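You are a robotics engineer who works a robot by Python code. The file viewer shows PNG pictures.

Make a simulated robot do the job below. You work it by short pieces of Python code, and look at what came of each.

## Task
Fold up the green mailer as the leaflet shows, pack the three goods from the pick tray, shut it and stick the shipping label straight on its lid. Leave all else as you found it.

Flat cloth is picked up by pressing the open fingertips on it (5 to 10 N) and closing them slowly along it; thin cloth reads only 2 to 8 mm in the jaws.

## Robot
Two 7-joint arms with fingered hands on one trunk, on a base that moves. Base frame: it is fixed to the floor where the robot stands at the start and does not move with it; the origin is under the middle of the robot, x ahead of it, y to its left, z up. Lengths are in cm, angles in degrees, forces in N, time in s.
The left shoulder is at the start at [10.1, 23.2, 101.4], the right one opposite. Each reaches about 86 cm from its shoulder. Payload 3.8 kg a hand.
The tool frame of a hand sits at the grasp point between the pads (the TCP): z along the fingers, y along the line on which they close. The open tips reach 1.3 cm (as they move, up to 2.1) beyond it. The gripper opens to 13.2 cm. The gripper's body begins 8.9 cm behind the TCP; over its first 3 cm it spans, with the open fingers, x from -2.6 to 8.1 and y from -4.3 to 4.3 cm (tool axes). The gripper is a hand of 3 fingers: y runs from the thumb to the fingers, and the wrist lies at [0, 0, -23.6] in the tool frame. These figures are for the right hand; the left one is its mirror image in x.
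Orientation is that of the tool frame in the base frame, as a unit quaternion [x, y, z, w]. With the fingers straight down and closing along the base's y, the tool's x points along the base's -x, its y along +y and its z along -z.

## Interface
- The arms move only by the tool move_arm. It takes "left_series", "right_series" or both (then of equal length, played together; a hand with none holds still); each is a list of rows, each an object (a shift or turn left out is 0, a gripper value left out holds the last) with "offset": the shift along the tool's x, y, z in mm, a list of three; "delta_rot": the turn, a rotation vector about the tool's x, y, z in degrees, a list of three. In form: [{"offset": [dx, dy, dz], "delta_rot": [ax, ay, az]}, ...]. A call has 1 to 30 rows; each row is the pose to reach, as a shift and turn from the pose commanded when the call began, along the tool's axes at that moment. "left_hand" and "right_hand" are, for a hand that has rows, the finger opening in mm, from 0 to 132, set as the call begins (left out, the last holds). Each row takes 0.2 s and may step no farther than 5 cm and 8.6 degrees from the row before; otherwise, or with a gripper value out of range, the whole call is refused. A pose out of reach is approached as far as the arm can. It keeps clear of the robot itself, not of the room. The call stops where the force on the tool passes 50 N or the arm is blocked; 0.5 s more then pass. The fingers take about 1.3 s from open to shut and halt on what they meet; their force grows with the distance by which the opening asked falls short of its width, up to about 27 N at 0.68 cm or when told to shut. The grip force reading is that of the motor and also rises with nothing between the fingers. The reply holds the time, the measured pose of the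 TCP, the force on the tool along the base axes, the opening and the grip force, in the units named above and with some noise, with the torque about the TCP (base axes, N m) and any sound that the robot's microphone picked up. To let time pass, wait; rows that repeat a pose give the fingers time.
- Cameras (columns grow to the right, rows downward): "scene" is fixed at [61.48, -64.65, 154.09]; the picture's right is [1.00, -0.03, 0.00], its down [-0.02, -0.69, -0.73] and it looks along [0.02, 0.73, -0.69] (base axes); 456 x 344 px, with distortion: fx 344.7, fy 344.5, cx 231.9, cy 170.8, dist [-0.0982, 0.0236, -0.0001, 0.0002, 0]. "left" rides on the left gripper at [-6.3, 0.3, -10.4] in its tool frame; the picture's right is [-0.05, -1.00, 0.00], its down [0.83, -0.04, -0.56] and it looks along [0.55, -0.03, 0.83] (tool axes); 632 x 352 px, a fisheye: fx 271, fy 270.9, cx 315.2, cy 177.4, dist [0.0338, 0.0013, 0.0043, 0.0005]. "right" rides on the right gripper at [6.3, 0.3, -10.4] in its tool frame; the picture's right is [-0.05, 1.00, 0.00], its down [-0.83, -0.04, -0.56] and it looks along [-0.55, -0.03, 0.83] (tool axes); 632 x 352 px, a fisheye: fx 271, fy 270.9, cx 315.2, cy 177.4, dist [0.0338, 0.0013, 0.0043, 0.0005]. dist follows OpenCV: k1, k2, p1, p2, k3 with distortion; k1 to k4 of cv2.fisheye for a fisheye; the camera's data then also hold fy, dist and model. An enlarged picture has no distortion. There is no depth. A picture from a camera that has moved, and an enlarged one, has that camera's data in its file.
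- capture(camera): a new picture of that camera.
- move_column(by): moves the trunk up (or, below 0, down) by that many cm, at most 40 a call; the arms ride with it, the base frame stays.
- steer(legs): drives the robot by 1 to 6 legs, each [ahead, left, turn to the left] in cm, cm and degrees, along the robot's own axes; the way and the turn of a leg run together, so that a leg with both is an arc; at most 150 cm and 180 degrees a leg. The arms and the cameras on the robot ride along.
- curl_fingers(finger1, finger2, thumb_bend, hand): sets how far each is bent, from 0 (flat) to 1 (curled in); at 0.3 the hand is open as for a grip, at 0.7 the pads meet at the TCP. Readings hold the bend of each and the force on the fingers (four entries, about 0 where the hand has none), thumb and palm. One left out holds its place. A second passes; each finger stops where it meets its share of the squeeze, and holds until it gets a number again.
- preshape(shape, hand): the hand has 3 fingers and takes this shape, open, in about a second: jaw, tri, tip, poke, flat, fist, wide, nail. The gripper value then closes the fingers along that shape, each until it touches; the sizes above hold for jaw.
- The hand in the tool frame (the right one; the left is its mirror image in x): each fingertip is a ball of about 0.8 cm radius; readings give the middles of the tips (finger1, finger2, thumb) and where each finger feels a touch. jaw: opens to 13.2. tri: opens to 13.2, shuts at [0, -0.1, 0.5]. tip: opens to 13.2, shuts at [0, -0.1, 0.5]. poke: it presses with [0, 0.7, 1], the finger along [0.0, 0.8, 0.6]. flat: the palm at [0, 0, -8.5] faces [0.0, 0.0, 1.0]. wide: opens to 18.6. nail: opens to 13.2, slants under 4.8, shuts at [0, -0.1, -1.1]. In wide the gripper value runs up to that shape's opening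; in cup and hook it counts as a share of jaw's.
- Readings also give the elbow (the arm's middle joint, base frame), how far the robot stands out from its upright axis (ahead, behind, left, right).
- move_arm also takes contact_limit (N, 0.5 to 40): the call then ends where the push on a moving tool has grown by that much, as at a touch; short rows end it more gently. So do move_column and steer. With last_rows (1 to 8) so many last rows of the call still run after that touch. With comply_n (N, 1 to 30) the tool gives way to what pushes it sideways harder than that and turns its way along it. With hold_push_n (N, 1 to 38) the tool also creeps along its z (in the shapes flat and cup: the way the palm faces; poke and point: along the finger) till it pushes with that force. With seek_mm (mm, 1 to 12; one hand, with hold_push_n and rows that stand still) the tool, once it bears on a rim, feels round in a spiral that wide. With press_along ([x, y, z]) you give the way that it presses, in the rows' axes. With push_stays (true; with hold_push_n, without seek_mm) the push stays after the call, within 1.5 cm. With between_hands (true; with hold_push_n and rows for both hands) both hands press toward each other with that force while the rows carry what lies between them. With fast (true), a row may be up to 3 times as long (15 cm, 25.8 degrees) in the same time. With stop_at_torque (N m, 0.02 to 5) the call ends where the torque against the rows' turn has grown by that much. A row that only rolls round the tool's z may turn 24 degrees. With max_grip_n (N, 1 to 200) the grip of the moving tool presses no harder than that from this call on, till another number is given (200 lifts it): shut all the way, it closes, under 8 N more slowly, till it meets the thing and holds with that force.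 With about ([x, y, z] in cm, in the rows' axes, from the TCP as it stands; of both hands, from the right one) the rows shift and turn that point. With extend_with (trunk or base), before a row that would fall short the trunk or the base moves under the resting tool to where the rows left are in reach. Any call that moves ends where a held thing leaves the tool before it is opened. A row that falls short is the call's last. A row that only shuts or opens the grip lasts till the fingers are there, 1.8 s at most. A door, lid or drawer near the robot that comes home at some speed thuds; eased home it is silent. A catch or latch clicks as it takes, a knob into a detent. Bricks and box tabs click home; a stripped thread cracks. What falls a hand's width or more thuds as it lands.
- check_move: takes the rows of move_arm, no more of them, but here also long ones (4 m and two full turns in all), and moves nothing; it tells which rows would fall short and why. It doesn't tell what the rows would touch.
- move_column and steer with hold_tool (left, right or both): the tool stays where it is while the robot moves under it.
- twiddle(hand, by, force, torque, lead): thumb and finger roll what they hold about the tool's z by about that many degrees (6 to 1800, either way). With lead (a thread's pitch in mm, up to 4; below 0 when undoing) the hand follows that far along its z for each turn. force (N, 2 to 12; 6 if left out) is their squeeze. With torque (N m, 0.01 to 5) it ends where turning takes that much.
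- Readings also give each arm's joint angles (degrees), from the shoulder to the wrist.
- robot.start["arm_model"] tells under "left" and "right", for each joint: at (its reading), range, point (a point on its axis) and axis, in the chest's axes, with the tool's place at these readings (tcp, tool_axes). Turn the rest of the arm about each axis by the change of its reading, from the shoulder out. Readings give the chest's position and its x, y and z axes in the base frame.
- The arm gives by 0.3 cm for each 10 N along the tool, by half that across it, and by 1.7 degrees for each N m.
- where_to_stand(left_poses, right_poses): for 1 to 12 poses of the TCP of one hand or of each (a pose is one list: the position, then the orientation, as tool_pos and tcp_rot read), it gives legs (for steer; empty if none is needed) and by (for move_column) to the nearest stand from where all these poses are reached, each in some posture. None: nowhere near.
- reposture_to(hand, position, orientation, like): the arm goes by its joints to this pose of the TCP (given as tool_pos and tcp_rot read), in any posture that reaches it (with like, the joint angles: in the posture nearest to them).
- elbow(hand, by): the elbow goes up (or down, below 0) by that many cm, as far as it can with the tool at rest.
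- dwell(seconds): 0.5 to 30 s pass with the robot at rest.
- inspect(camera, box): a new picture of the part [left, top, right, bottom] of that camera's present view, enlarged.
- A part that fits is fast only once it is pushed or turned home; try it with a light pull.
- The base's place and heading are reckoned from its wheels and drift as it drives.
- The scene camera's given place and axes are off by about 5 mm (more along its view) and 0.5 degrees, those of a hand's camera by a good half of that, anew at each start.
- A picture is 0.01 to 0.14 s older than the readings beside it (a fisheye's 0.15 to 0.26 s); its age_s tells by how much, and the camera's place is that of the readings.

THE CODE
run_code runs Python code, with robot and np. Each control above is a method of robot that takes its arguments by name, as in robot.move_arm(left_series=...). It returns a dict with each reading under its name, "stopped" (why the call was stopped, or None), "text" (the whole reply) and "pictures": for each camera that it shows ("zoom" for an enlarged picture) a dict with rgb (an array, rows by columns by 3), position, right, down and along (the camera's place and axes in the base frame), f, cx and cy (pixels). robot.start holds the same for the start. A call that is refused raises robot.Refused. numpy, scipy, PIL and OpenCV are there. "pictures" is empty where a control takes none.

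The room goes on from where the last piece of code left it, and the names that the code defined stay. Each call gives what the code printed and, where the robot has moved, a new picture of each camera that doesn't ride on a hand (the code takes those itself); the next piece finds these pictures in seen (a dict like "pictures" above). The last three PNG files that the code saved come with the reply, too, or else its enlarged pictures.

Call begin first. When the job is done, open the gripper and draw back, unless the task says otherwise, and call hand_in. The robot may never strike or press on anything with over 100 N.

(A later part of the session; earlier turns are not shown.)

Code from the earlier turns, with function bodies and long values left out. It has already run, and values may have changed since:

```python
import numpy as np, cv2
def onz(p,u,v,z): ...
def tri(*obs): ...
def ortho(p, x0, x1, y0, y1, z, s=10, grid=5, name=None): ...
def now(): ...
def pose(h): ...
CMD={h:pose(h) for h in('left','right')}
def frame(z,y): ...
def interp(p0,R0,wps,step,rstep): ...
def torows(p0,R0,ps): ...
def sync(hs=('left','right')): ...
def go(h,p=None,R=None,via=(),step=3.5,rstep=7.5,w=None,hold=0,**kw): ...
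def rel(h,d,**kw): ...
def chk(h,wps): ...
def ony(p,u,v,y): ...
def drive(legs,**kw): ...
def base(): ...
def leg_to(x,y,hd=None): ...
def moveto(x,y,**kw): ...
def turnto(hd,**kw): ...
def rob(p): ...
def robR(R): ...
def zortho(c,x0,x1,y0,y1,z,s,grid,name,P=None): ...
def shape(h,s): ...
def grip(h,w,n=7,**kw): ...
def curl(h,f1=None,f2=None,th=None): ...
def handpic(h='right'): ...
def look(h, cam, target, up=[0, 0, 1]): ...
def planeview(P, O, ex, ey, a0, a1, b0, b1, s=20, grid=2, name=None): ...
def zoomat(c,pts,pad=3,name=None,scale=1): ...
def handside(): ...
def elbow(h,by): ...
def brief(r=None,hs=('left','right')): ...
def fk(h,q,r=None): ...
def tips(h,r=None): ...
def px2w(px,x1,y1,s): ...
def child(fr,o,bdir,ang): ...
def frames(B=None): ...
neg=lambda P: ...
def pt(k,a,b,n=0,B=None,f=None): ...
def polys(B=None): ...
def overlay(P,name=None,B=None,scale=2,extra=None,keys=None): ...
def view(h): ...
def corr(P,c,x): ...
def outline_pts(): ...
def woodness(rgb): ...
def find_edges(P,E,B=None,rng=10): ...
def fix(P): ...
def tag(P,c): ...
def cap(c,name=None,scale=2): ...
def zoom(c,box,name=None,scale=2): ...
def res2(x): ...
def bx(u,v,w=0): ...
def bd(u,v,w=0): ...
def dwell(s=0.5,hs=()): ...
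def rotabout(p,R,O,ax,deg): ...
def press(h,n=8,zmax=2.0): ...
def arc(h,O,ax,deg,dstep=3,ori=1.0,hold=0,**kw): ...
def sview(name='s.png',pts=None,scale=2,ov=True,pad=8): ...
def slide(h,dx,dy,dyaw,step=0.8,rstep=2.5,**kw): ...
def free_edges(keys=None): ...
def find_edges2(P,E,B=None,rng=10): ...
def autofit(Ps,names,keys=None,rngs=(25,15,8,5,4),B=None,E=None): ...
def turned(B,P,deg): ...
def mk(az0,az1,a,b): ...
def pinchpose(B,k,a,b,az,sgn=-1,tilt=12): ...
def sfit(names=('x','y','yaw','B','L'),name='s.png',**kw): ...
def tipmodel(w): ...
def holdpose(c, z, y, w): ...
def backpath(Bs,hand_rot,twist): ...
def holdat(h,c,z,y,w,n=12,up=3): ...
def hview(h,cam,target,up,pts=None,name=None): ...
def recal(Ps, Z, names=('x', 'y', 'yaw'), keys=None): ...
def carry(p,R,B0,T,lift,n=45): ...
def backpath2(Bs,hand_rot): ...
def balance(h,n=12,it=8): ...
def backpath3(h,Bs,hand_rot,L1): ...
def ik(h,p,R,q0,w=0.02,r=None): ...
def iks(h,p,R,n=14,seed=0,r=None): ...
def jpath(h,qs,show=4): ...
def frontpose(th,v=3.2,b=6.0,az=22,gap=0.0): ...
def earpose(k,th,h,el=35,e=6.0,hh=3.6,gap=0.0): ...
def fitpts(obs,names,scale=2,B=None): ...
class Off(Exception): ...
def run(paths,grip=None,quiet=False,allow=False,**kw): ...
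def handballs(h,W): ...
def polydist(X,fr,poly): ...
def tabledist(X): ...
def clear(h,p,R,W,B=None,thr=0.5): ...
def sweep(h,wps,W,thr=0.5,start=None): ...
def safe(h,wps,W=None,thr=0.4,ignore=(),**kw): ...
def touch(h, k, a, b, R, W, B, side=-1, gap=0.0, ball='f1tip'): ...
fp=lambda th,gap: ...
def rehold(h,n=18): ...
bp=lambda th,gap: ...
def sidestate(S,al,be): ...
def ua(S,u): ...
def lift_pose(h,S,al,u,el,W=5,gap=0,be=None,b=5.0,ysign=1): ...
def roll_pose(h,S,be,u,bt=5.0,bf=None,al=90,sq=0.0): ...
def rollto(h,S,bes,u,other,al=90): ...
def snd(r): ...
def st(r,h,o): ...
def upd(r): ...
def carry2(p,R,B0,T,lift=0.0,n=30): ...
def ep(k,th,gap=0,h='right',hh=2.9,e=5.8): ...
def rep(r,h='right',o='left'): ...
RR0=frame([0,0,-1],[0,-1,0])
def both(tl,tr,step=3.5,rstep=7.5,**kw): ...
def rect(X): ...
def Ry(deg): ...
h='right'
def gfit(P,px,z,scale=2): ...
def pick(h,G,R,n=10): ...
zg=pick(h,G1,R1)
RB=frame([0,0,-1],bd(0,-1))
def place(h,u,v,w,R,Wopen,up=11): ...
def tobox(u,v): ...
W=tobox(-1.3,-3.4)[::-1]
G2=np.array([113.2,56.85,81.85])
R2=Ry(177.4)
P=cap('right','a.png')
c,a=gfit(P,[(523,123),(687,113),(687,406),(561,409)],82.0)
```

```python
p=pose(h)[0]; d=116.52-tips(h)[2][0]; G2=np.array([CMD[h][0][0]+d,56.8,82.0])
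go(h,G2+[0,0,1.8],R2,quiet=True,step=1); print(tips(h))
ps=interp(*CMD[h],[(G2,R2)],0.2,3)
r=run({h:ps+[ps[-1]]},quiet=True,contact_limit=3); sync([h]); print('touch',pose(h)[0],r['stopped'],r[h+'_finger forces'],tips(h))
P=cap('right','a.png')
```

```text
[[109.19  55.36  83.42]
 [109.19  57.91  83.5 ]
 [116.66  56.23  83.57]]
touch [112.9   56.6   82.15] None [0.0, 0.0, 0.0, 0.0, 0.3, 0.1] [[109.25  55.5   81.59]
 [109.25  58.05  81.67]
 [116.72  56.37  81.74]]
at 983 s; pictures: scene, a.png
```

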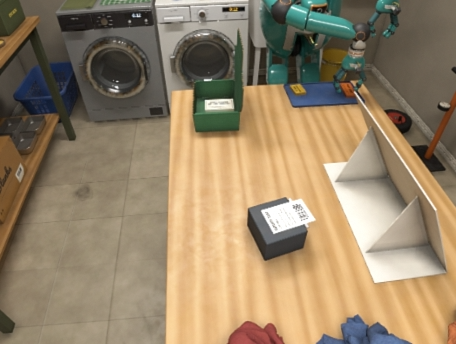

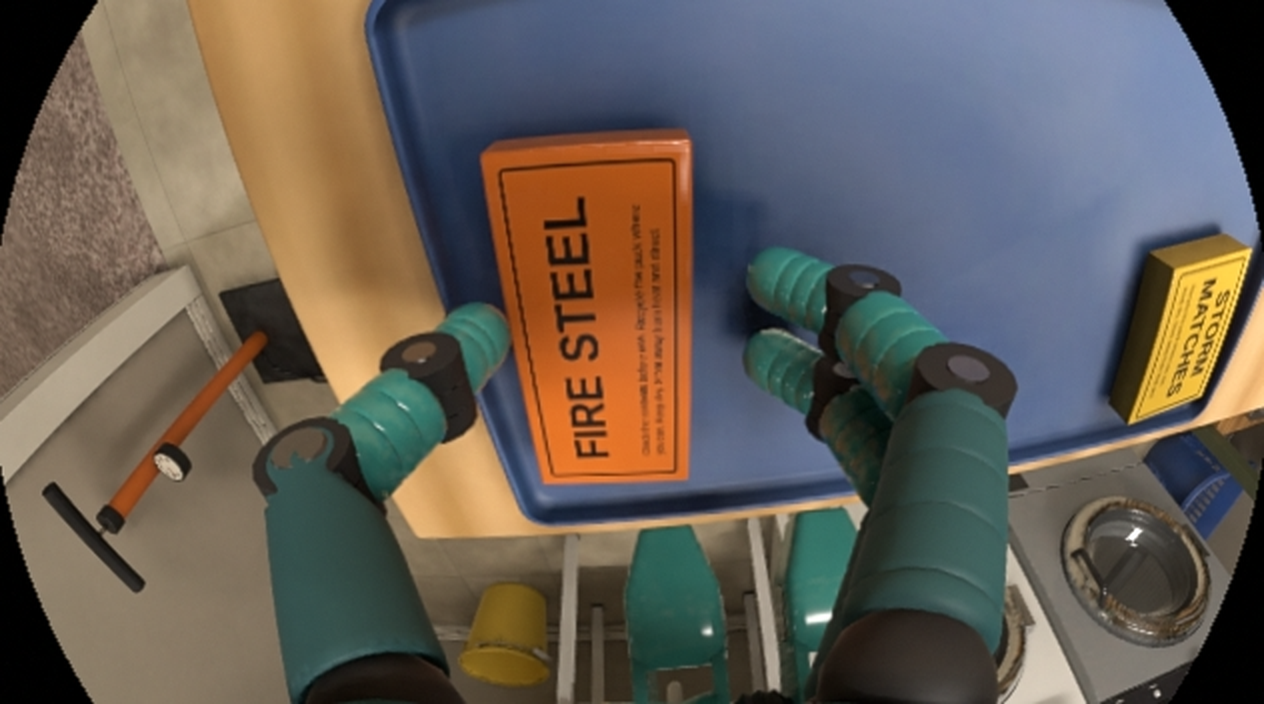

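```python
r=go(h,CMD[h][0]+[-0.35,0,0],R2,quiet=True,step=0.2)
r=go(h,CMD[h][0]+[0,0,-0.2],R2,quiet=True,step=0.1); rep(r); print(tips(h))
r=grip(h,0,n=7,max_grip_n=10,quiet=True); rep(r,h); print(r[h+'_fingertips'],pose(h)[0])
r=go(h,CMD[h][0]+[0,0,7],R2,step=1.2,quiet=True); rep(r)
P=cap('right','a.png')
Z=zoom('scene',[275,45,375,120],'c.png')
```

```text
5.76 [0.0, 0.0, 0.1, 0.1, 0.2, 0.0] [0.4, 1.2, 0.4] other [-0.9, 0.7, 0.7] None []
[[108.88  55.42  81.56]
 [108.87  57.98  81.65]
 [116.35  56.3   81.66]]
4.13 [4.3, 4.4, 0.1, 0.0, 8.8, 0.0] [0.1, -0.6, 0.8] other [0.5, -1.1, 0.6] None []
[[1.22, 2.8, 0.55], [-1.23, 2.76, 0.44], [0.02, -2.92, 0.43]] [112.56  56.65  82.06]
4.13 [4.3, 4.5, 0.1, 0.0, 8.8, 0.0] [-1.0, 0.2, -0.8] other [0.3, 0.8, 0.1] None []
at 988 s; pictures: scene, a.png, c.png
```

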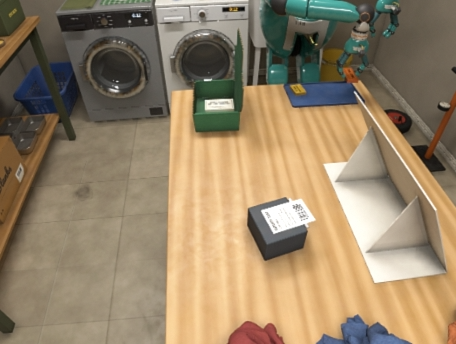

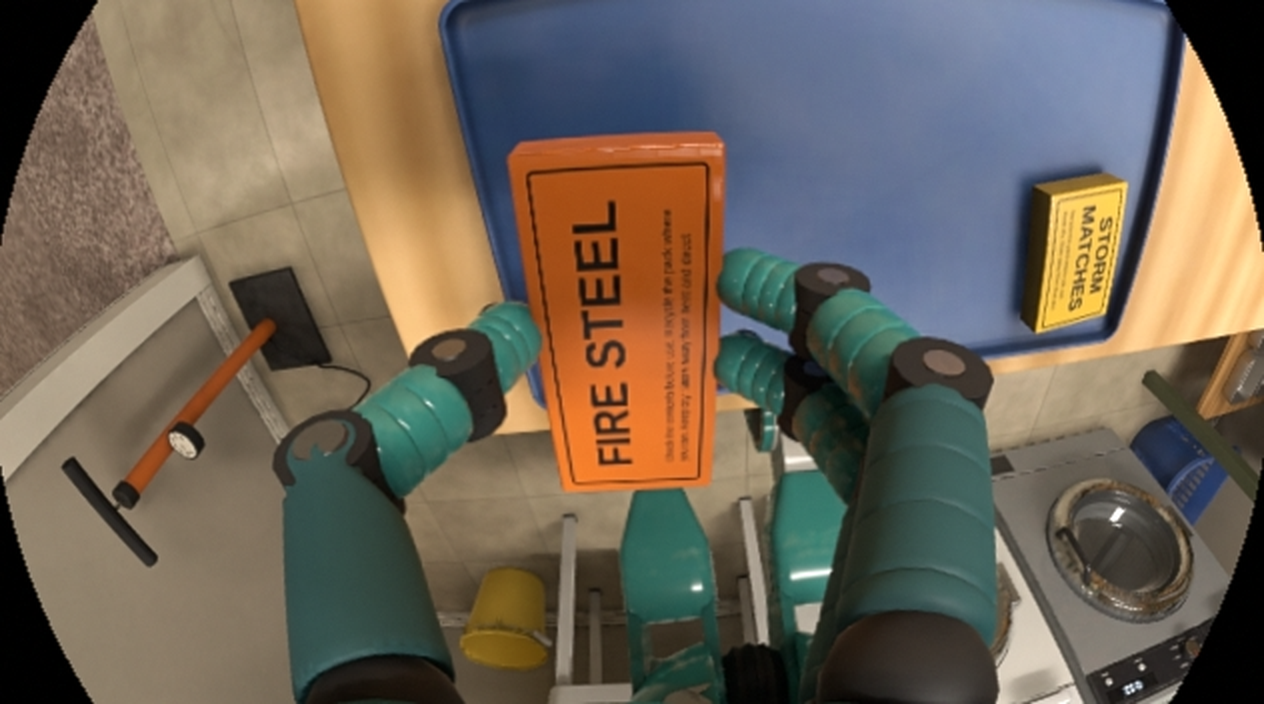

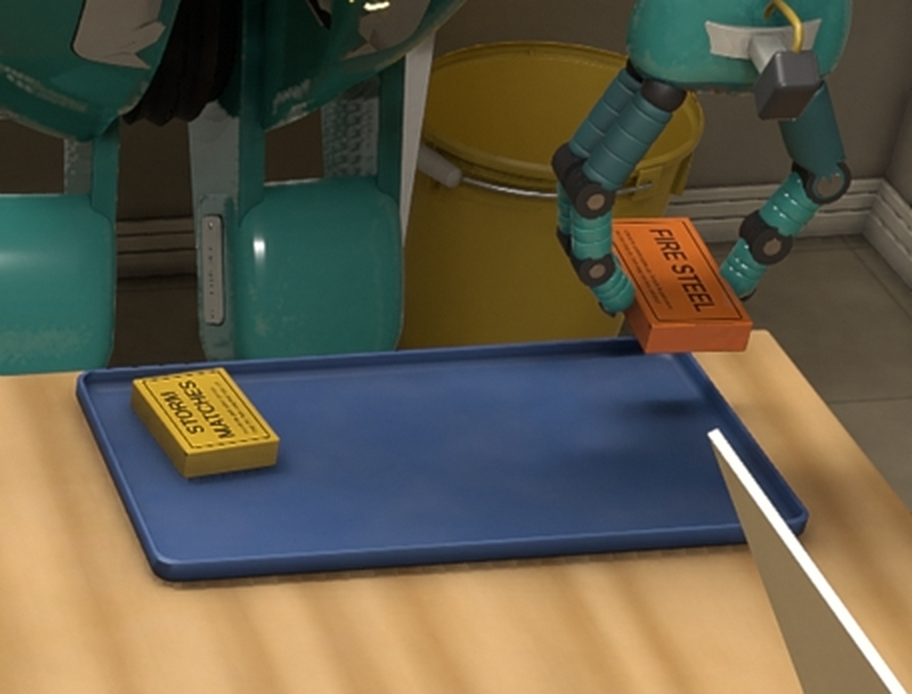

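```python
wp=[(np.array([102,59,98.]),Ry(150))]+tobox(-1.5,4.5)
t=chk(h,wp+[(bx(-1.5,4.5,1.7),RB)]); sweep(h,wp+[(bx(-0.9,4.5,11),RB),(bx(-1.5,4.5,1.7),RB)],4.9,0.8)
if 'every row' in t['text']:
    r=go(h,*wp[-1],via=wp[:-1],step=2.5,quiet=True); rep(r); brief(r,['right']); dwell(0.5)
    P=cap('right'); overlay(P,'a.png')
```

```text
right hand would fall short: row 5, 6 (row 5: the arm is stretched; short by 1.7 cm and 0.0 degrees; the last pose is in reach with the trunk moved by -5.0 cm; with extend_with the robot looks for a place from which the rows are in reach)
right fingertips at the last pose, as now bent (base frame): [[58.2, 44.6, 81.4], [60.6, 44.6, 81.4], [59.3, 38.9, 81.5]]
sweep right {'TL': (-0.4, 'th2', 106, 108), 'IL': (-0.5, 'th2', 106, 108), 'SL': (0.1, 'th2', 106, 108), 'BL': (0.3, 'th2', 107, 108), 'base': (0.3, 'f1tip', 107, 108), 'table': (0.5, 'f1tip', 107, 108)}
at 988 s; pictures: scene
```

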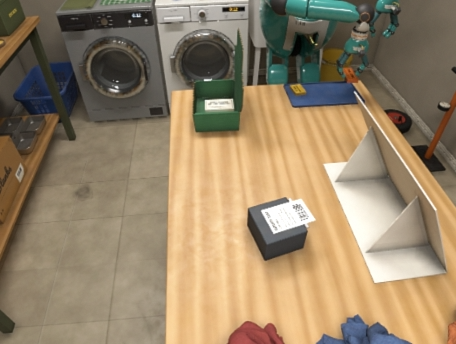

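```python
t9=np.radians(9); RT=frame(bd(0,np.sin(t9),-np.cos(t9)),bd(0,-1))
wp=[(np.array([102,59,98.]),Ry(150))]+tobox(-1.5,4.5)[:-1]+[(bx(0.5,2,17),RT)]
t=chk(h,wp+[(bx(-0.9,4.5,11),RT),(bx(-1.5,4.5,1.9),RT)]); sweep(h,wp+[(bx(-0.9,4.5,11),RT),(bx(-1.5,4.5,1.9),RT)],4.9,0.8)
if 'every row' in t['text']:
    r=go(h,*wp[-1],via=wp[:-1],step=2.5,quiet=True); rep(r); brief(r,['right']); dwell(0.5)
    P=cap('right'); overlay(P,'a.png')
```

```text
every row is in reach
right fingertips at the last pose, as now bent (base frame): [[58.2, 44.5, 81.2], [60.6, 44.5, 81.2], [59.3, 38.9, 82.2]]
sweep right {'TL': (0.3, 'th2', 104, 105), 'IL': (0.3, 'th2', 104, 105), 'base': (-0.0, 'f1tip', 104, 105), 'table': (0.2, 'f1tip', 104, 105)}
4.13 [4.4, 4.3, 0.0, 0.0, 8.5, 0.0] [-0.7, 0.1, -0.5] other [-1.0, -0.4, -0.6] None []
r p [57.46 44.43 97.3 ] z [-0.   -0.16 -0.99] y [ 0.02  0.99 -0.16] F [-0.7, 0.1, -0.5] w 4.13 g 10.3
   elb [57.9, 77.79, 117.46] q [87.1, 69.5, -58.4, 54.2, -93.2, 87.4, 5.8]
at 997 s; pictures: scene, a.png
```

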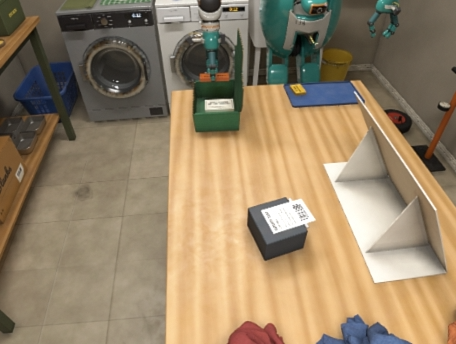

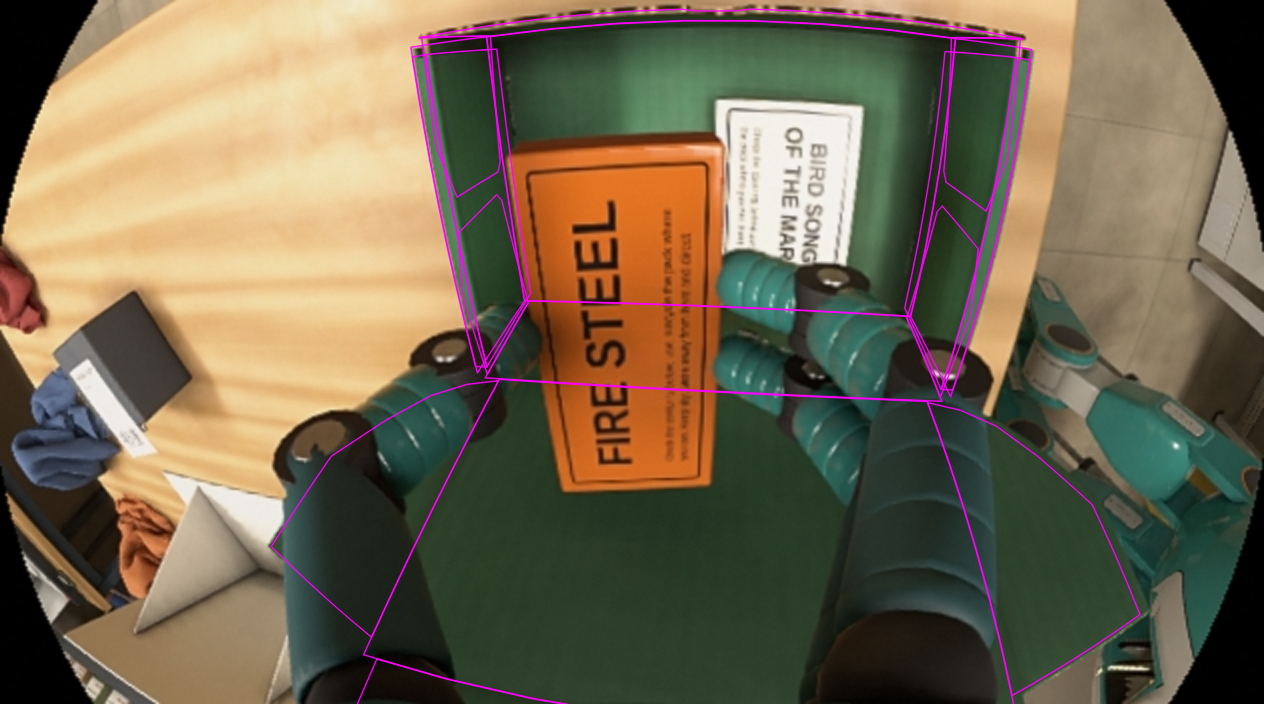

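```python
place(h,-1.5,4.55,1.95,RT,49)
P=cap('right'); overlay(P,'a.png')
W=tobox(-1.3,0)[::-1]
go(h,*W[-1],via=W[:-1],step=3,quiet=True)
G3=np.array([92.5,58.6,81.85]); R3=Ry(189.9)
r=go(h,G3+[0,0,4],R3,via=[(np.array([91,60,96.]),Ry(160))],w=56,quiet=True); dwell(0.5); brief(None,['right'])
P=cap('right','b.png')
```

```text
sweep right {'TL': (0.3, 'th2', 16, 17), 'IL': (0.3, 'th2', 16, 17), 'base': (0.0, 'f1tip', 16, 17), 'table': (0.2, 'f1tip', 16, 17)}
  NOTE> stopped in row 7 (right hand): the force on the tool changed by as much as was asked; the commanded pose now lies on the row's line, as far along as the tool got
touch [59.27 41.8  82.32] True [-0.4, 0.4, -0.2]
4.73 [0.1, 0.1, 0.0, 0.0, 0.0, 0.0] [0.8, 0.0, 0.2] other [0.3, -0.8, -0.3] None []
4.9 [0.0, 0.0, 0.0, 0.1, 0.0, 0.0] [-0.5, 0.4, 0.4] other [0.2, -0.6, 0.3] None []
r p [92.59 58.4  85.95] z [-0.  0. -1.] y [-0.98 -0.18  0.  ] F [0.9, -0.6, 0.2] w 5.6 g 0.1
   elb [66.19, 72.35, 110.57] q [83.9, 48.8, -66.4, 98.8, -99.5, 89.1, -32.7]
at 1012 s; pictures: scene, a.png, b.png
```

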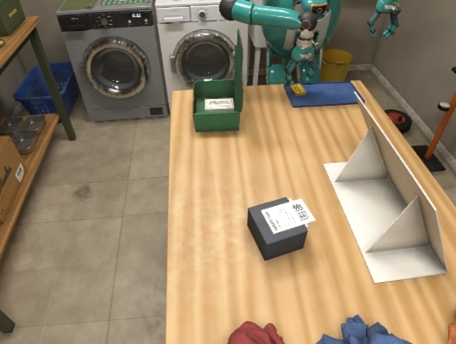

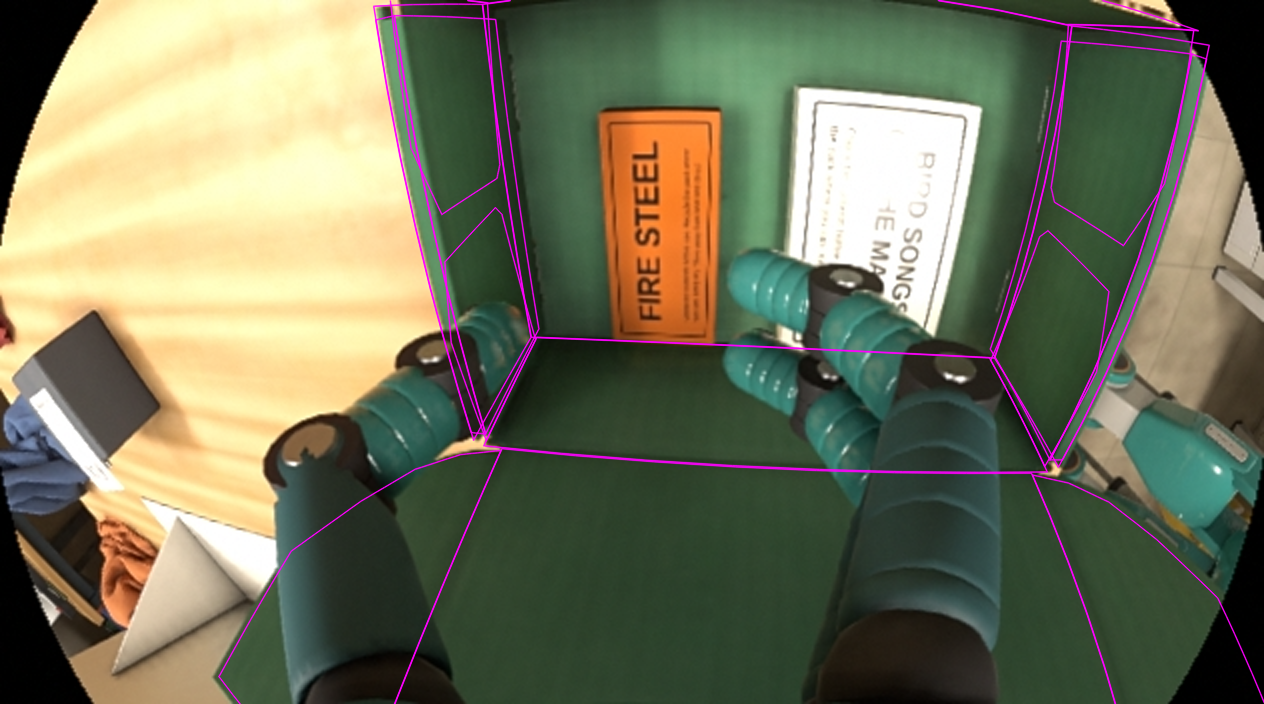

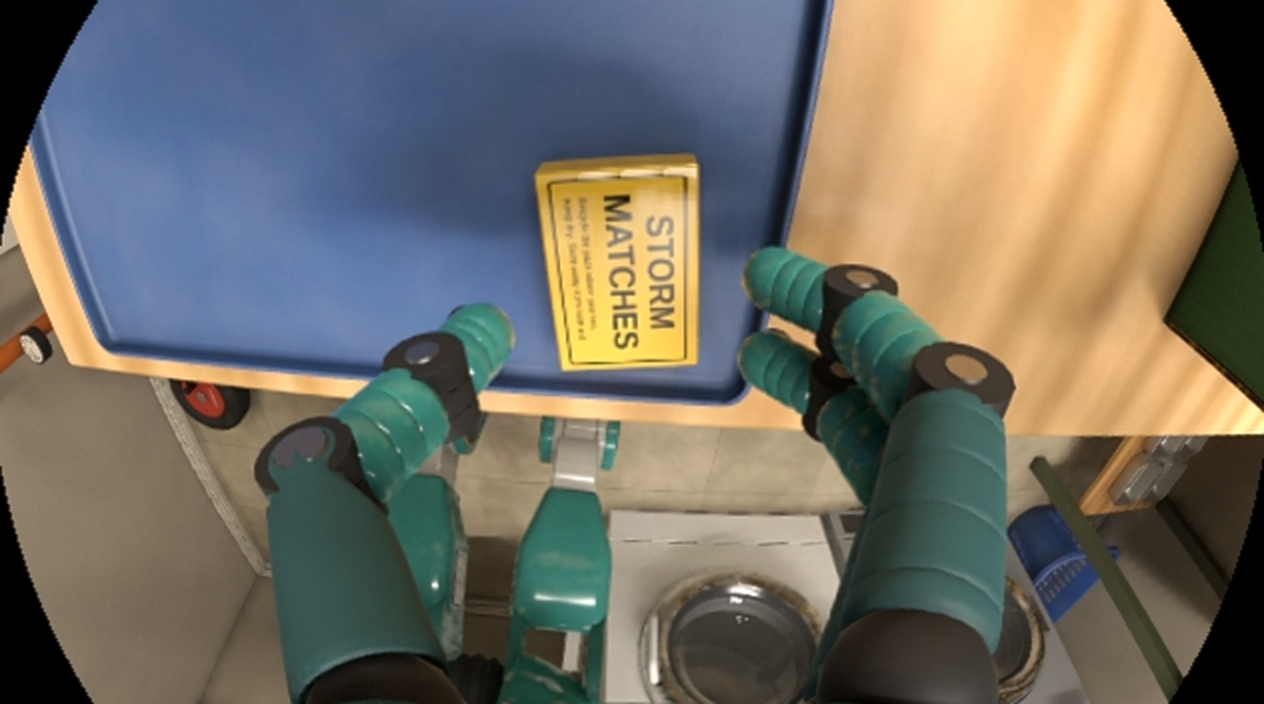

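```python
c,a=gfit(P,[(535,174),(699,166),(696,363),(562,370)],81.85)
for px in [(790,230),(783,230),(776,230),(768,300),(761,300)]: print(onz(P,px[0]/2-0.25,px[1]/2-0.25,81.15))
print(tips(h))
```

```text
centre [92.56 58.55 81.85] size 6.55 4.45 long dir 100.0
[87.69 56.61 81.15]
[87.91 56.65 81.15]
[88.13 56.68 81.15]
[87.78 59.08 81.15]
[88.01 59.12 81.15]
[[89.29 56.62 85.48]
 [88.86 58.94 85.46]
 [96.17 59.07 85.5 ]]
at 1012 s; pictures: none, as the robot has not moved
```

```python
G3=CMD[h][0]+[0.3,0.05,0]; G3[2]=81.85
go(h,G3+[0,0,1.8],R3,quiet=True,step=1); print(tips(h))
ps=interp(*CMD[h],[(G3,R3)],0.2,3)
r=run({h:ps+[ps[-1]]},quiet=True,contact_limit=3); sync([h]); print('touch',pose(h)[0],r['stopped'],r[h+'_finger forces'],tips(h))
if pose(h)[0][2]<82.1:
    r=grip(h,0,n=7,max_grip_n=9,quiet=True); rep(r,h); print(r[h+'_fingertips'],pose(h)[0])
    r=go(h,CMD[h][0]+[0,0,7],R3,step=1.2,quiet=True); rep(r)
P=cap('right','a.png')
Z=zoom('scene',[275,45,375,120],'c.png')
```

```text
[[89.54 56.84 83.42]
 [89.11 59.16 83.4 ]
 [96.42 59.27 83.44]]
touch [92.81 58.73 81.81] None [0.0, 0.1, 0.0, 0.0, 0.0, 0.0] [[89.51 56.95 81.34]
 [89.08 59.27 81.32]
 [96.39 59.4  81.36]]
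4.22 [4.1, 4.0, 0.1, 0.0, 8.1, 0.0] [0.4, 0.3, -0.1] other [-0.7, -0.4, 0.3] None []
[[1.18, 2.95, 0.55], [-1.18, 2.87, 0.57], [-0.03, -2.98, 0.34]] [92.82 58.72 81.82]
4.2 [4.0, 4.1, 0.0, 0.1, 8.2, 0.1] [-0.1, -0.2, 0.2] other [0.7, 0.1, -0.2] None []
at 1019 s; pictures: scene, a.png, c.png
```

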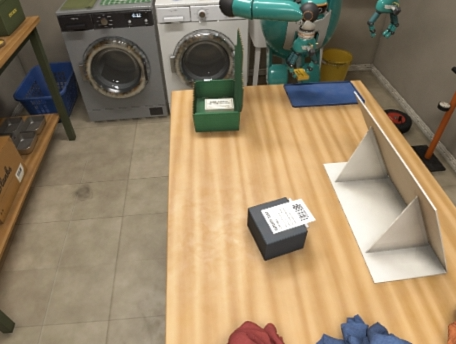

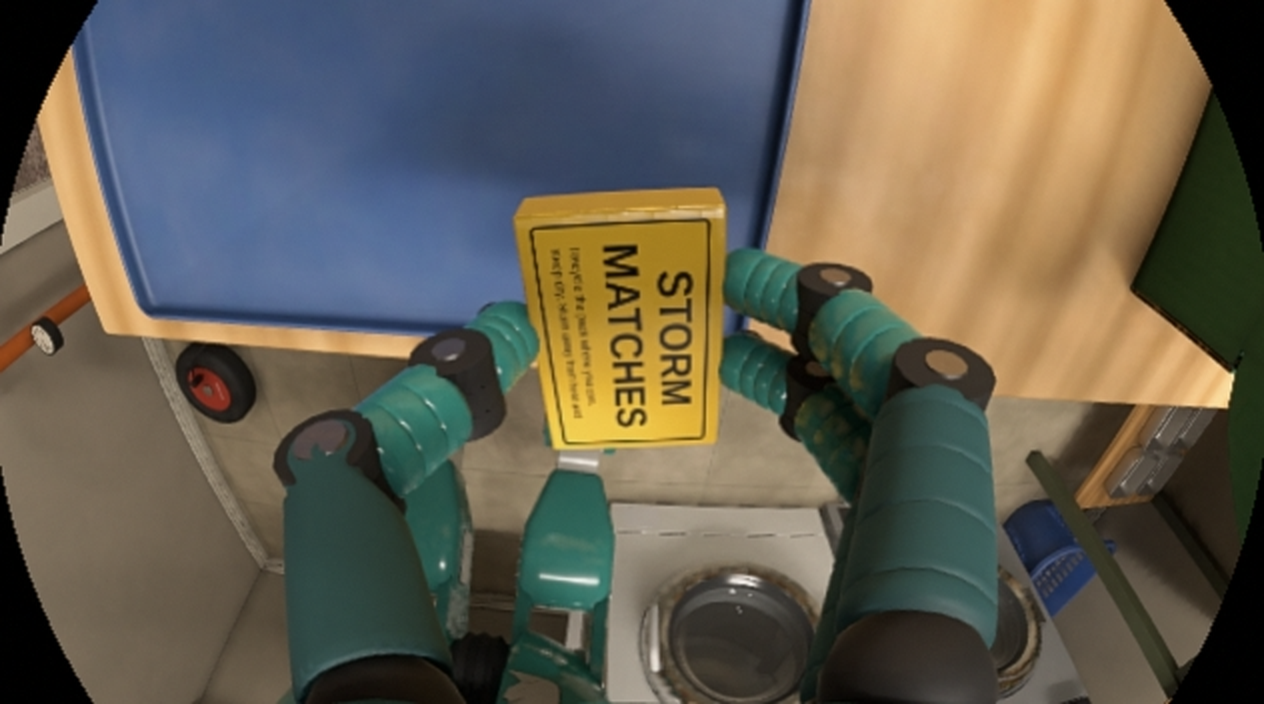

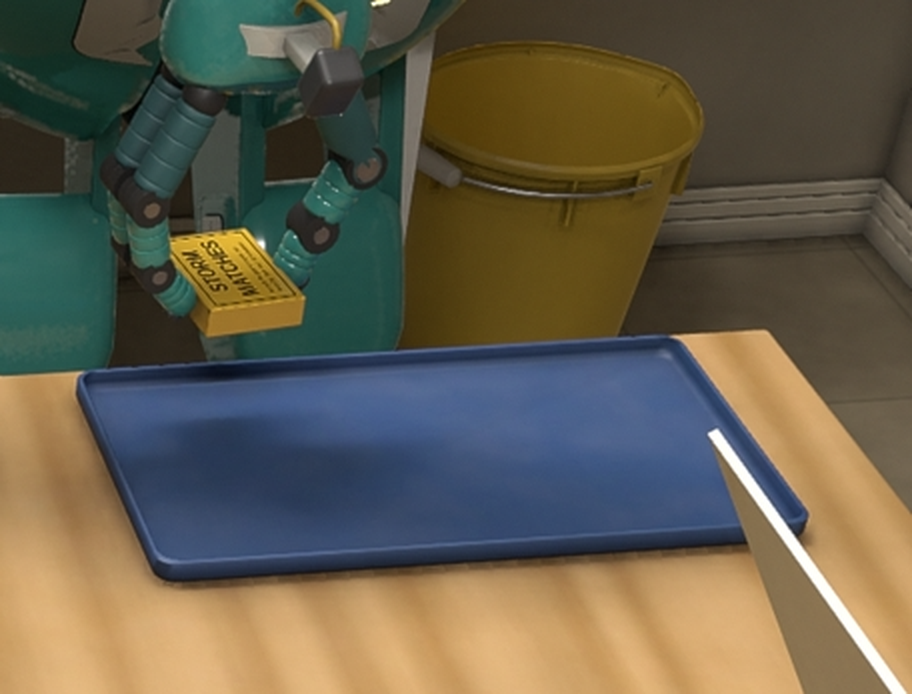

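```python
wp=[(np.array([91,60,97.]),Ry(160))]+tobox(-1.6,-3.1)
r=go(h,*wp[-1],via=wp[:-1],step=2.5,quiet=True); rep(r)
place(h,-1.6,-3.1,3.3,RB,54,up=13)
P=cap('right'); overlay(P,'a.png')
Z=zoom('scene',[170,20,280,140],'c.png')
```

```text
NOTE> heard: thud
  NOTE> stopped in row 1 (right hand): the held thing left the tool; the commanded pose is now the measured one
r p [57.47 49.57 98.71] z [-0. -0. -1.] y [ 0.02  1.   -0.  ] F [0.0, -1.3, 0.0] w 2.2 g 0.0
STOPPED stopped in row 1 (right hand): the held thing left the tool; the commanded pose is now the measured one
  > heard: thud
   elb [56.5, 79.36, 118.2] q [87.5, 74.1, -58.0, 61.4, -90.3, 97.9, 9.4]
Traceback (most recent call last):
  File "code157", line 2, in <module>
    r=go(h,*wp[-1],via=wp[:-1],step=2.5,quiet=True); rep(r)
  File "code5", line 60, in go
    return run({h:ps},grip=None if w is None else {h:w},**kw)
  File "code92", line 9, in run
    brief(r,[h]); raise Off('%s did not arrive'%h)
                  ^^^^^^^^^^^^^^^^^^^^^^^^^^^^^^^^
Off: right did not arrive
at 1027 s; pictures: scene
```

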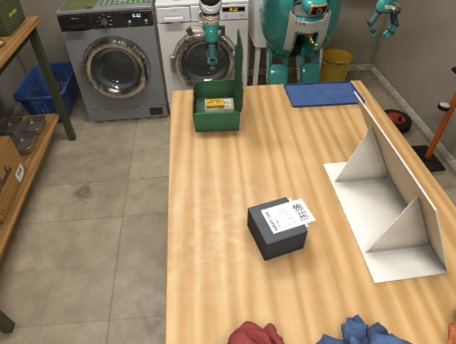

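```python
sync(); r=grip(h,70,n=4,quiet=True,allow=True)
P=cap('right'); overlay(P,'a.png')
Z=zoom('scene',[185,70,255,140],'c.png')
Z=zoomat('right',np.array([bx(u,v,w) for u in(-8,8) for v in (-11,11) for w in (0,4)]),name='b.png',scale=2)
```

```text
at 1029 s; pictures: scene, a.png, c.png, b.png
```

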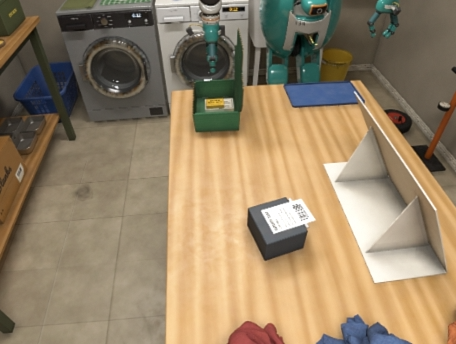

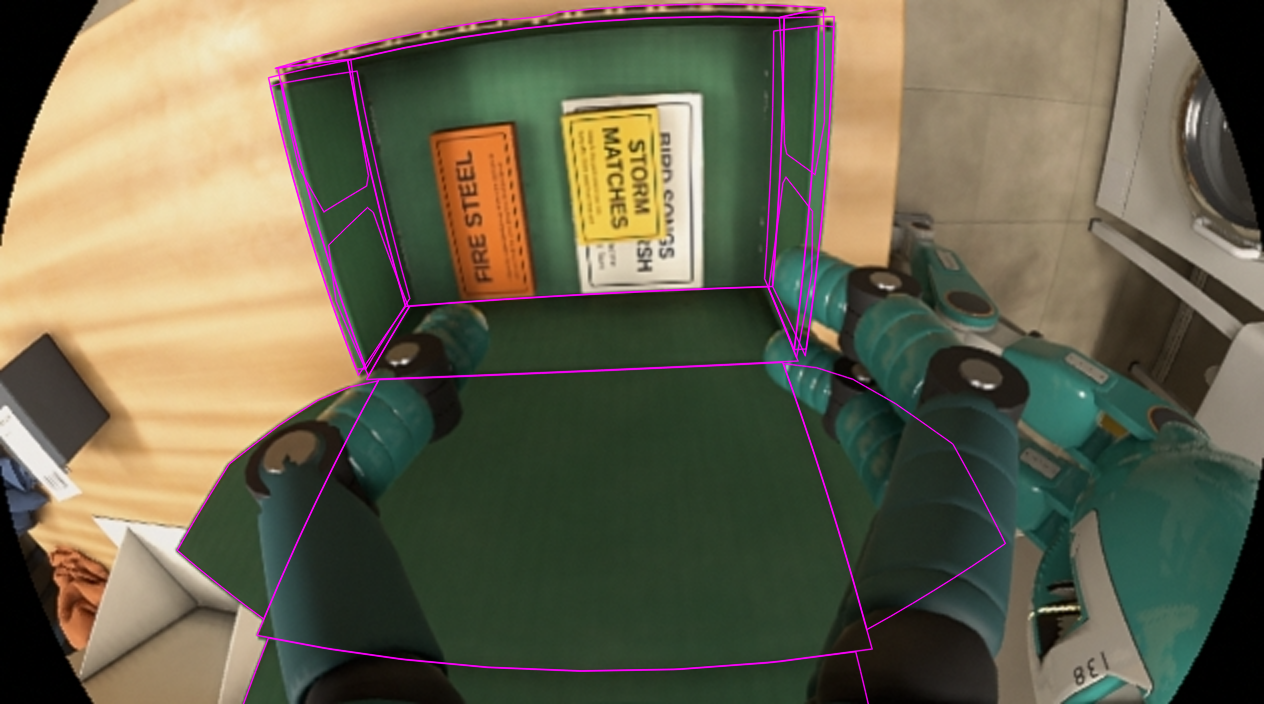

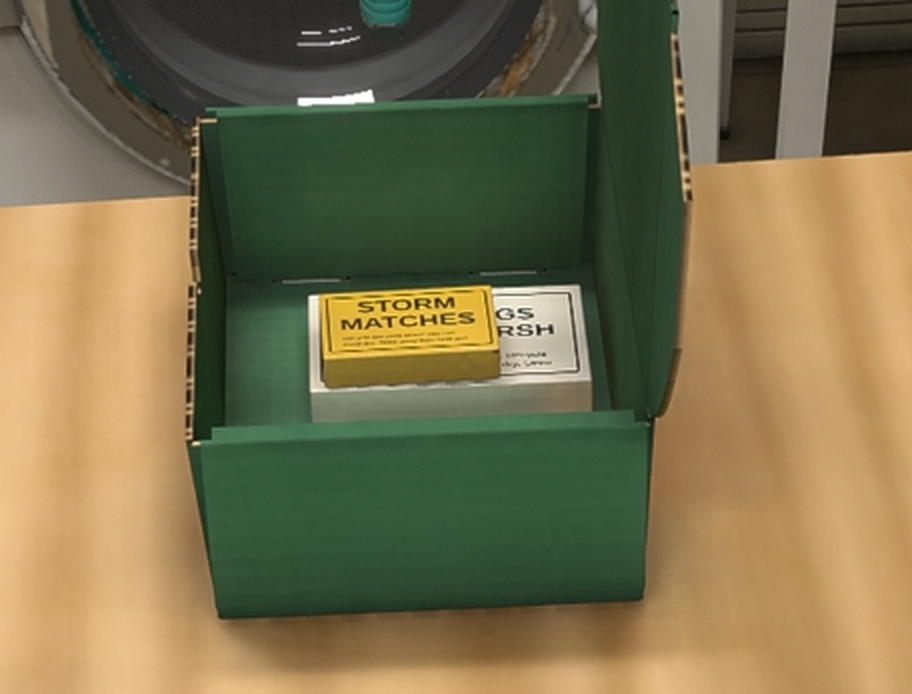

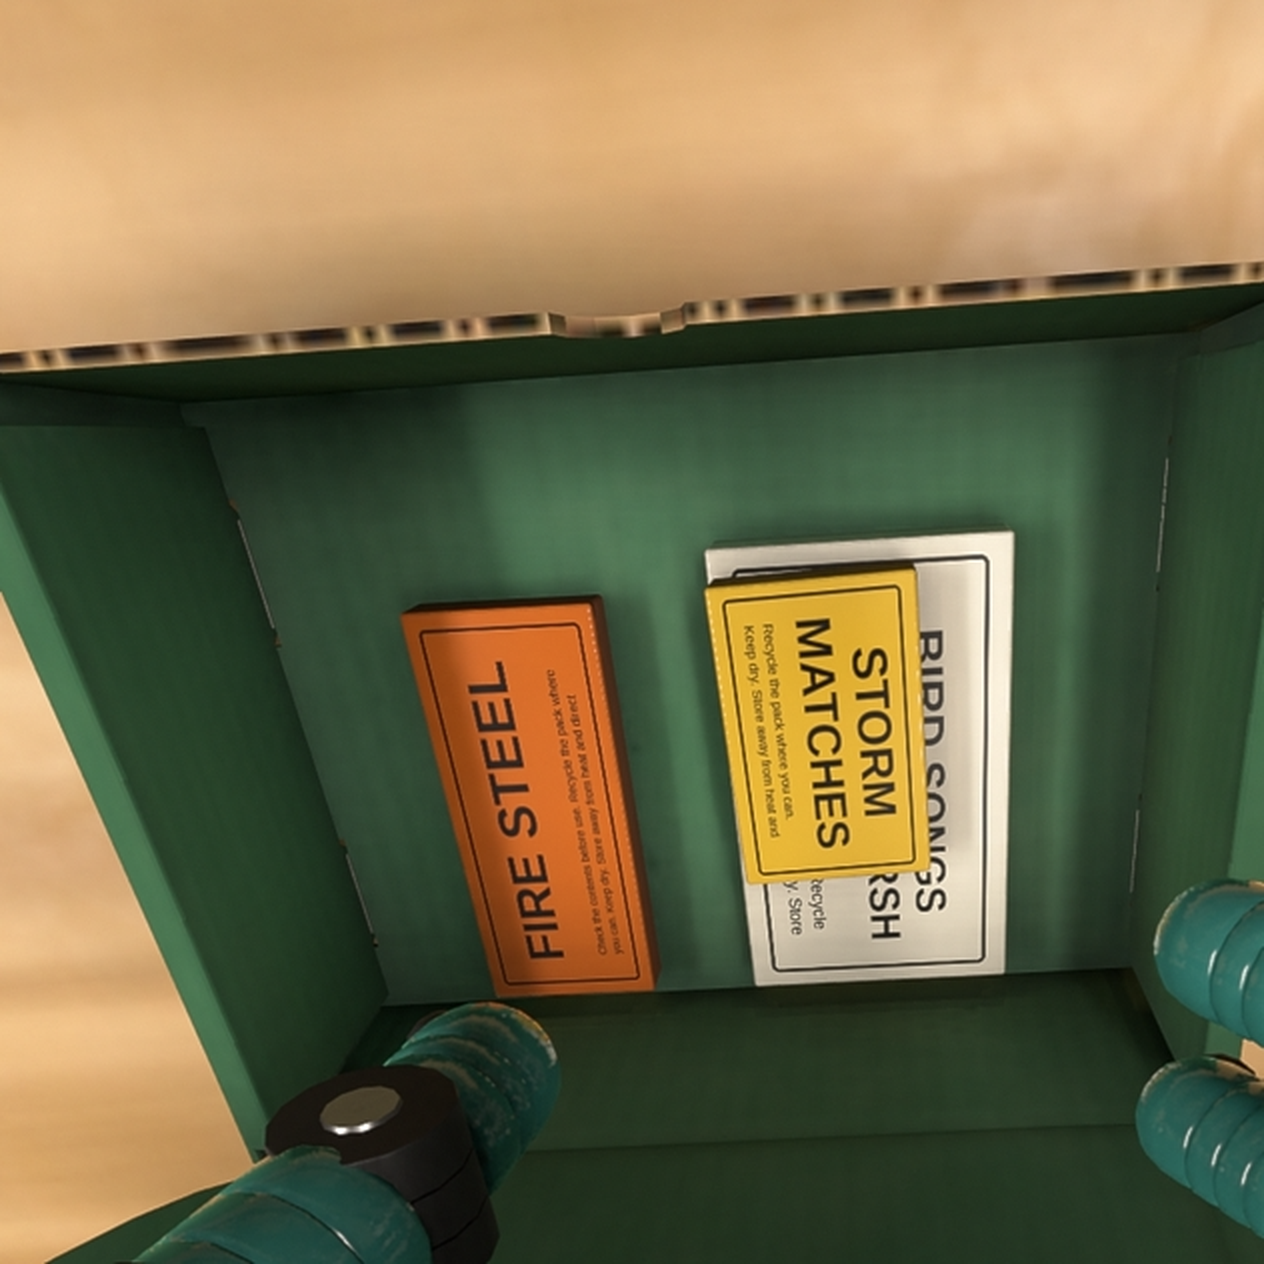

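```python
W=[(np.array([56,66,104.]),RB),(np.array([70,68,104.]),Ry(120)),(rob([40,-24,101]),robR(RR0))]
sweep(h,W,7,1.0)
go(h,*W[-1],via=W[:-1],step=3,quiet=True,w=45,max_grip_n=200); brief()
r=moveto(104,118)
r=moveto(28,117)
```

```text
sweep right {}
l p [126.43  67.26 100.9 ] z [ 0.    0.01 -1.  ] y [1.   0.02 0.  ] F [-0.4, 0.7, 0.4] w 4.06 g 0.1
r p [ 80.34  66.7  101.  ] z [-0.  0. -1.] y [-1.   -0.01 -0.  ] F [-0.5, 0.1, 0.7] w 4.43 g 0.2
   elb [152.48, 80.85, 119.05] q [90.8, 75.5, -52.6, 121.7, -77.4, 99.9, -20.9]
   elb [54.72, 81.13, 118.89] q [87.2, 78.7, -49.1, 122.0, -77.2, 100.2, -24.3]
[104.47, 117.38, -88.9] None [48.7, 28.0, 54.7, 56.1]
[27.47, 117.37, -89.5] None [48.7, 28.0, 54.8, 56.0]
at 1042 s; pictures: scene
```

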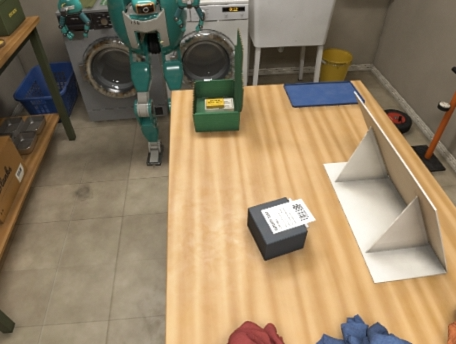

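```python
r=turnto(0)
r=moveto(0,115)
r=moveto(0,46)
P=cap('left'); overlay(P,'a.png')
P=cap('right'); overlay(P,'b.png')
```

```text
[27.4, 117.77, -1.0] None [48.7, 28.0, 54.7, 56.1]
[-0.2, 115.41, -1.8] None [48.6, 28.0, 54.7, 56.1]
[0.21, 44.96, -1.5] None [48.7, 28.0, 54.6, 56.2]
at 1055 s; pictures: scene, a.png, b.png
```

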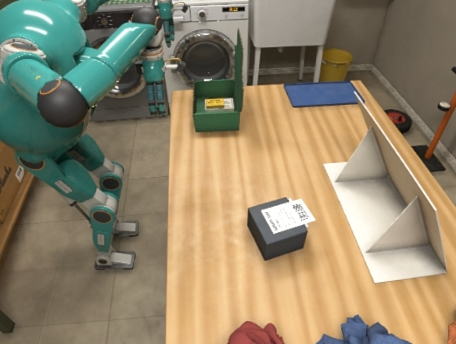

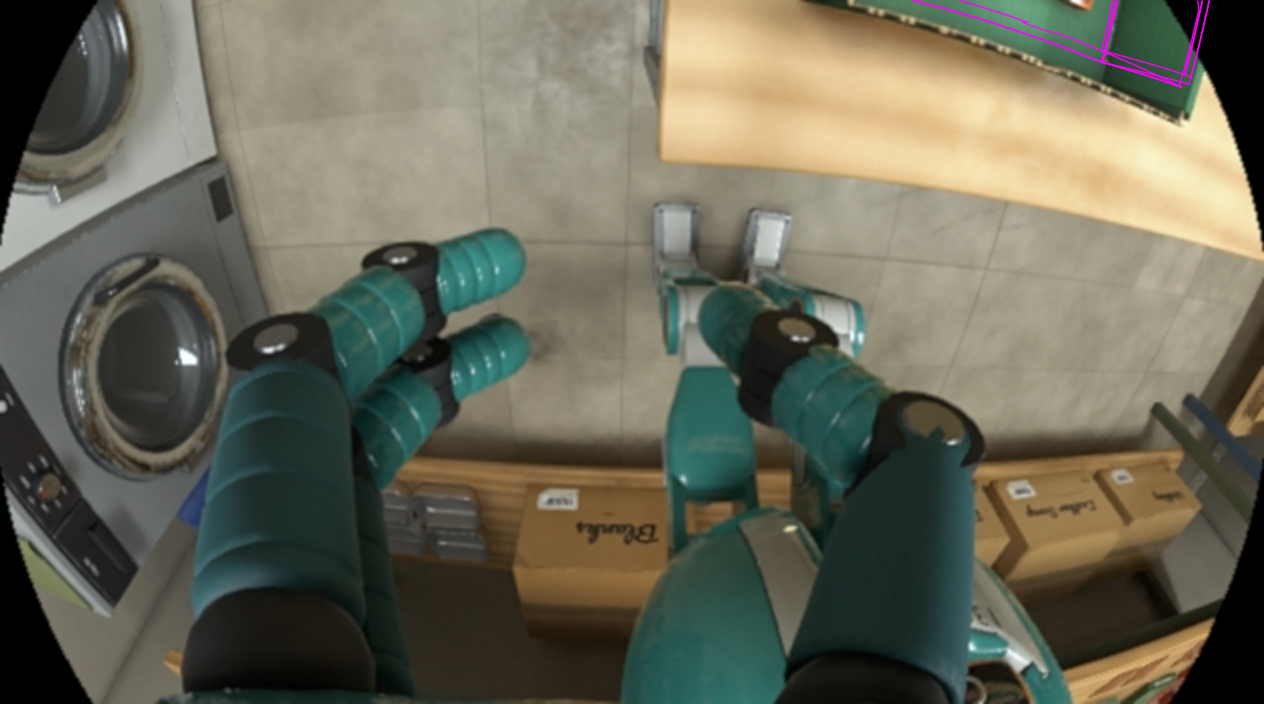

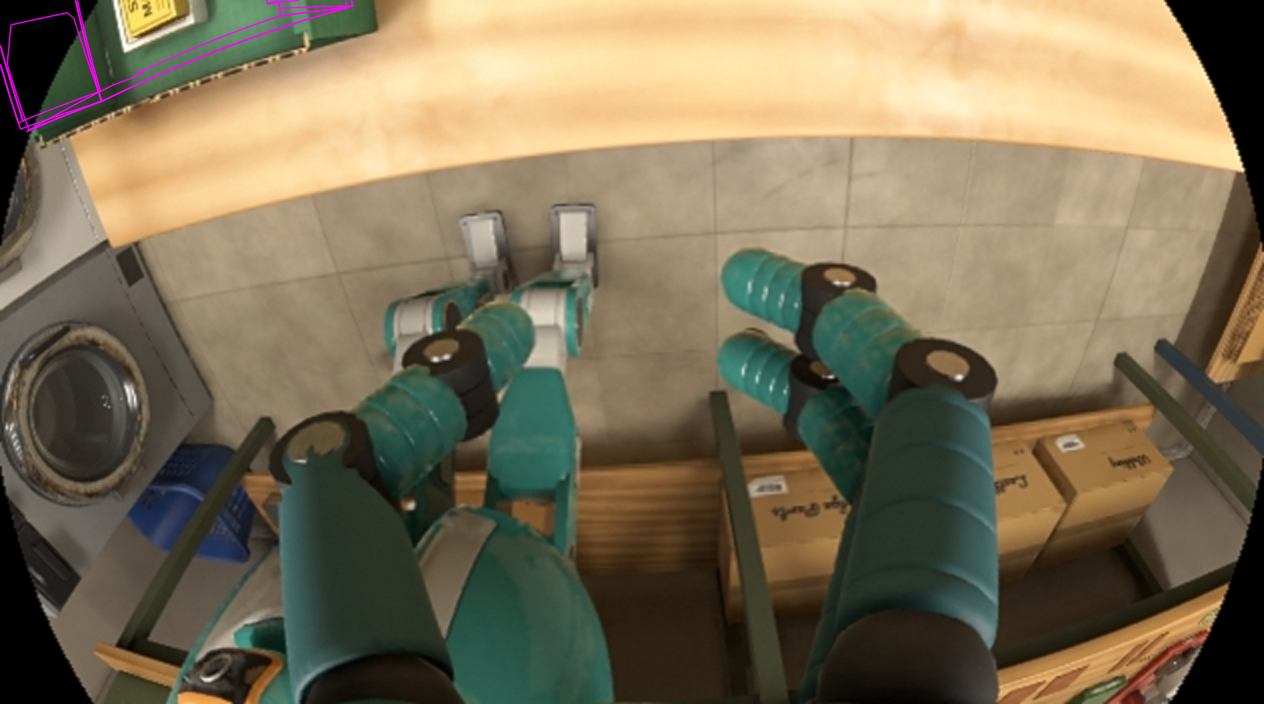

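```python
pl=look('left',np.array([42,70,112.]),[60,47,88],[0,0,1]); pr=look('right',np.array([42,22,112.]),[60,45,88],[0,0,1])
print(pl[0],pl[1].apply([0,0,1]),pr[0],pr[1].apply([0,0,1]))
a=chk('left',[pl]); b=chk('right',[pr]); sweep('left',[pl],4,2); sweep('right',[pr],4,2)
```

```text
[ 48.02  62.36 104.7 ] [ 0.61 -0.78 -0.1 ] [ 48.02  29.64 104.7 ] [ 0.61  0.78 -0.1 ]
every row is in reach
left fingertips at the last pose, as now bent (base frame): [[50.5, 63.5, 105.9], [50.4, 63.8, 103.5], [46.0, 60.3, 104.5]]
every row is in reach
right fingertips at the last pose, as now bent (base frame): [[50.8, 28.4, 106.1], [50.8, 28.1, 103.7], [45.8, 32.0, 104.6]]
sweep left {}
sweep right {}
at 1055 s; pictures: scene
```

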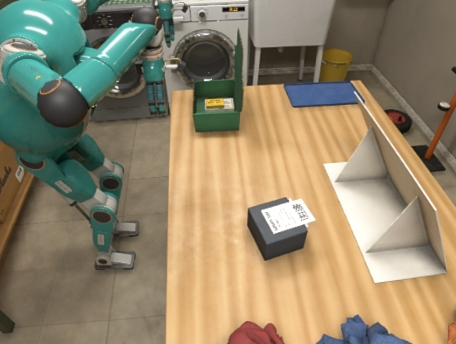

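```python
r=both([pl],[pr],grip={'left':120,'right':120},quiet=True); dwell(0.5); brief()
ALL=np.vstack(list(polys().values()))
PL=zoomat('left',ALL,pad=14); PR=zoomat('right',ALL,pad=14)
overlay(PL,'a.png'); overlay(PR,'b.png')
```

```text
l p [ 47.96  62.42 104.53] z [ 0.62 -0.78 -0.1 ] y [0.79 0.61 0.05] F [0.6, -0.4, 0.1] w 12.13 g 0.0
r p [ 48.03  29.72 104.81] z [ 0.61  0.78 -0.1 ] y [ 0.79 -0.61  0.05] F [0.3, -0.4, 0.7] w 11.88 g 0.0
   elb [11.65, 100.84, 111.07] q [19.3, 87.3, -14.2, 129.3, -165.0, -4.6, -29.2]
   elb [12.98, -10.11, 110.72] q [38.2, 84.9, -31.3, 129.2, -146.2, -0.6, -47.9]
at 1059 s; pictures: scene, a.png, b.png
```

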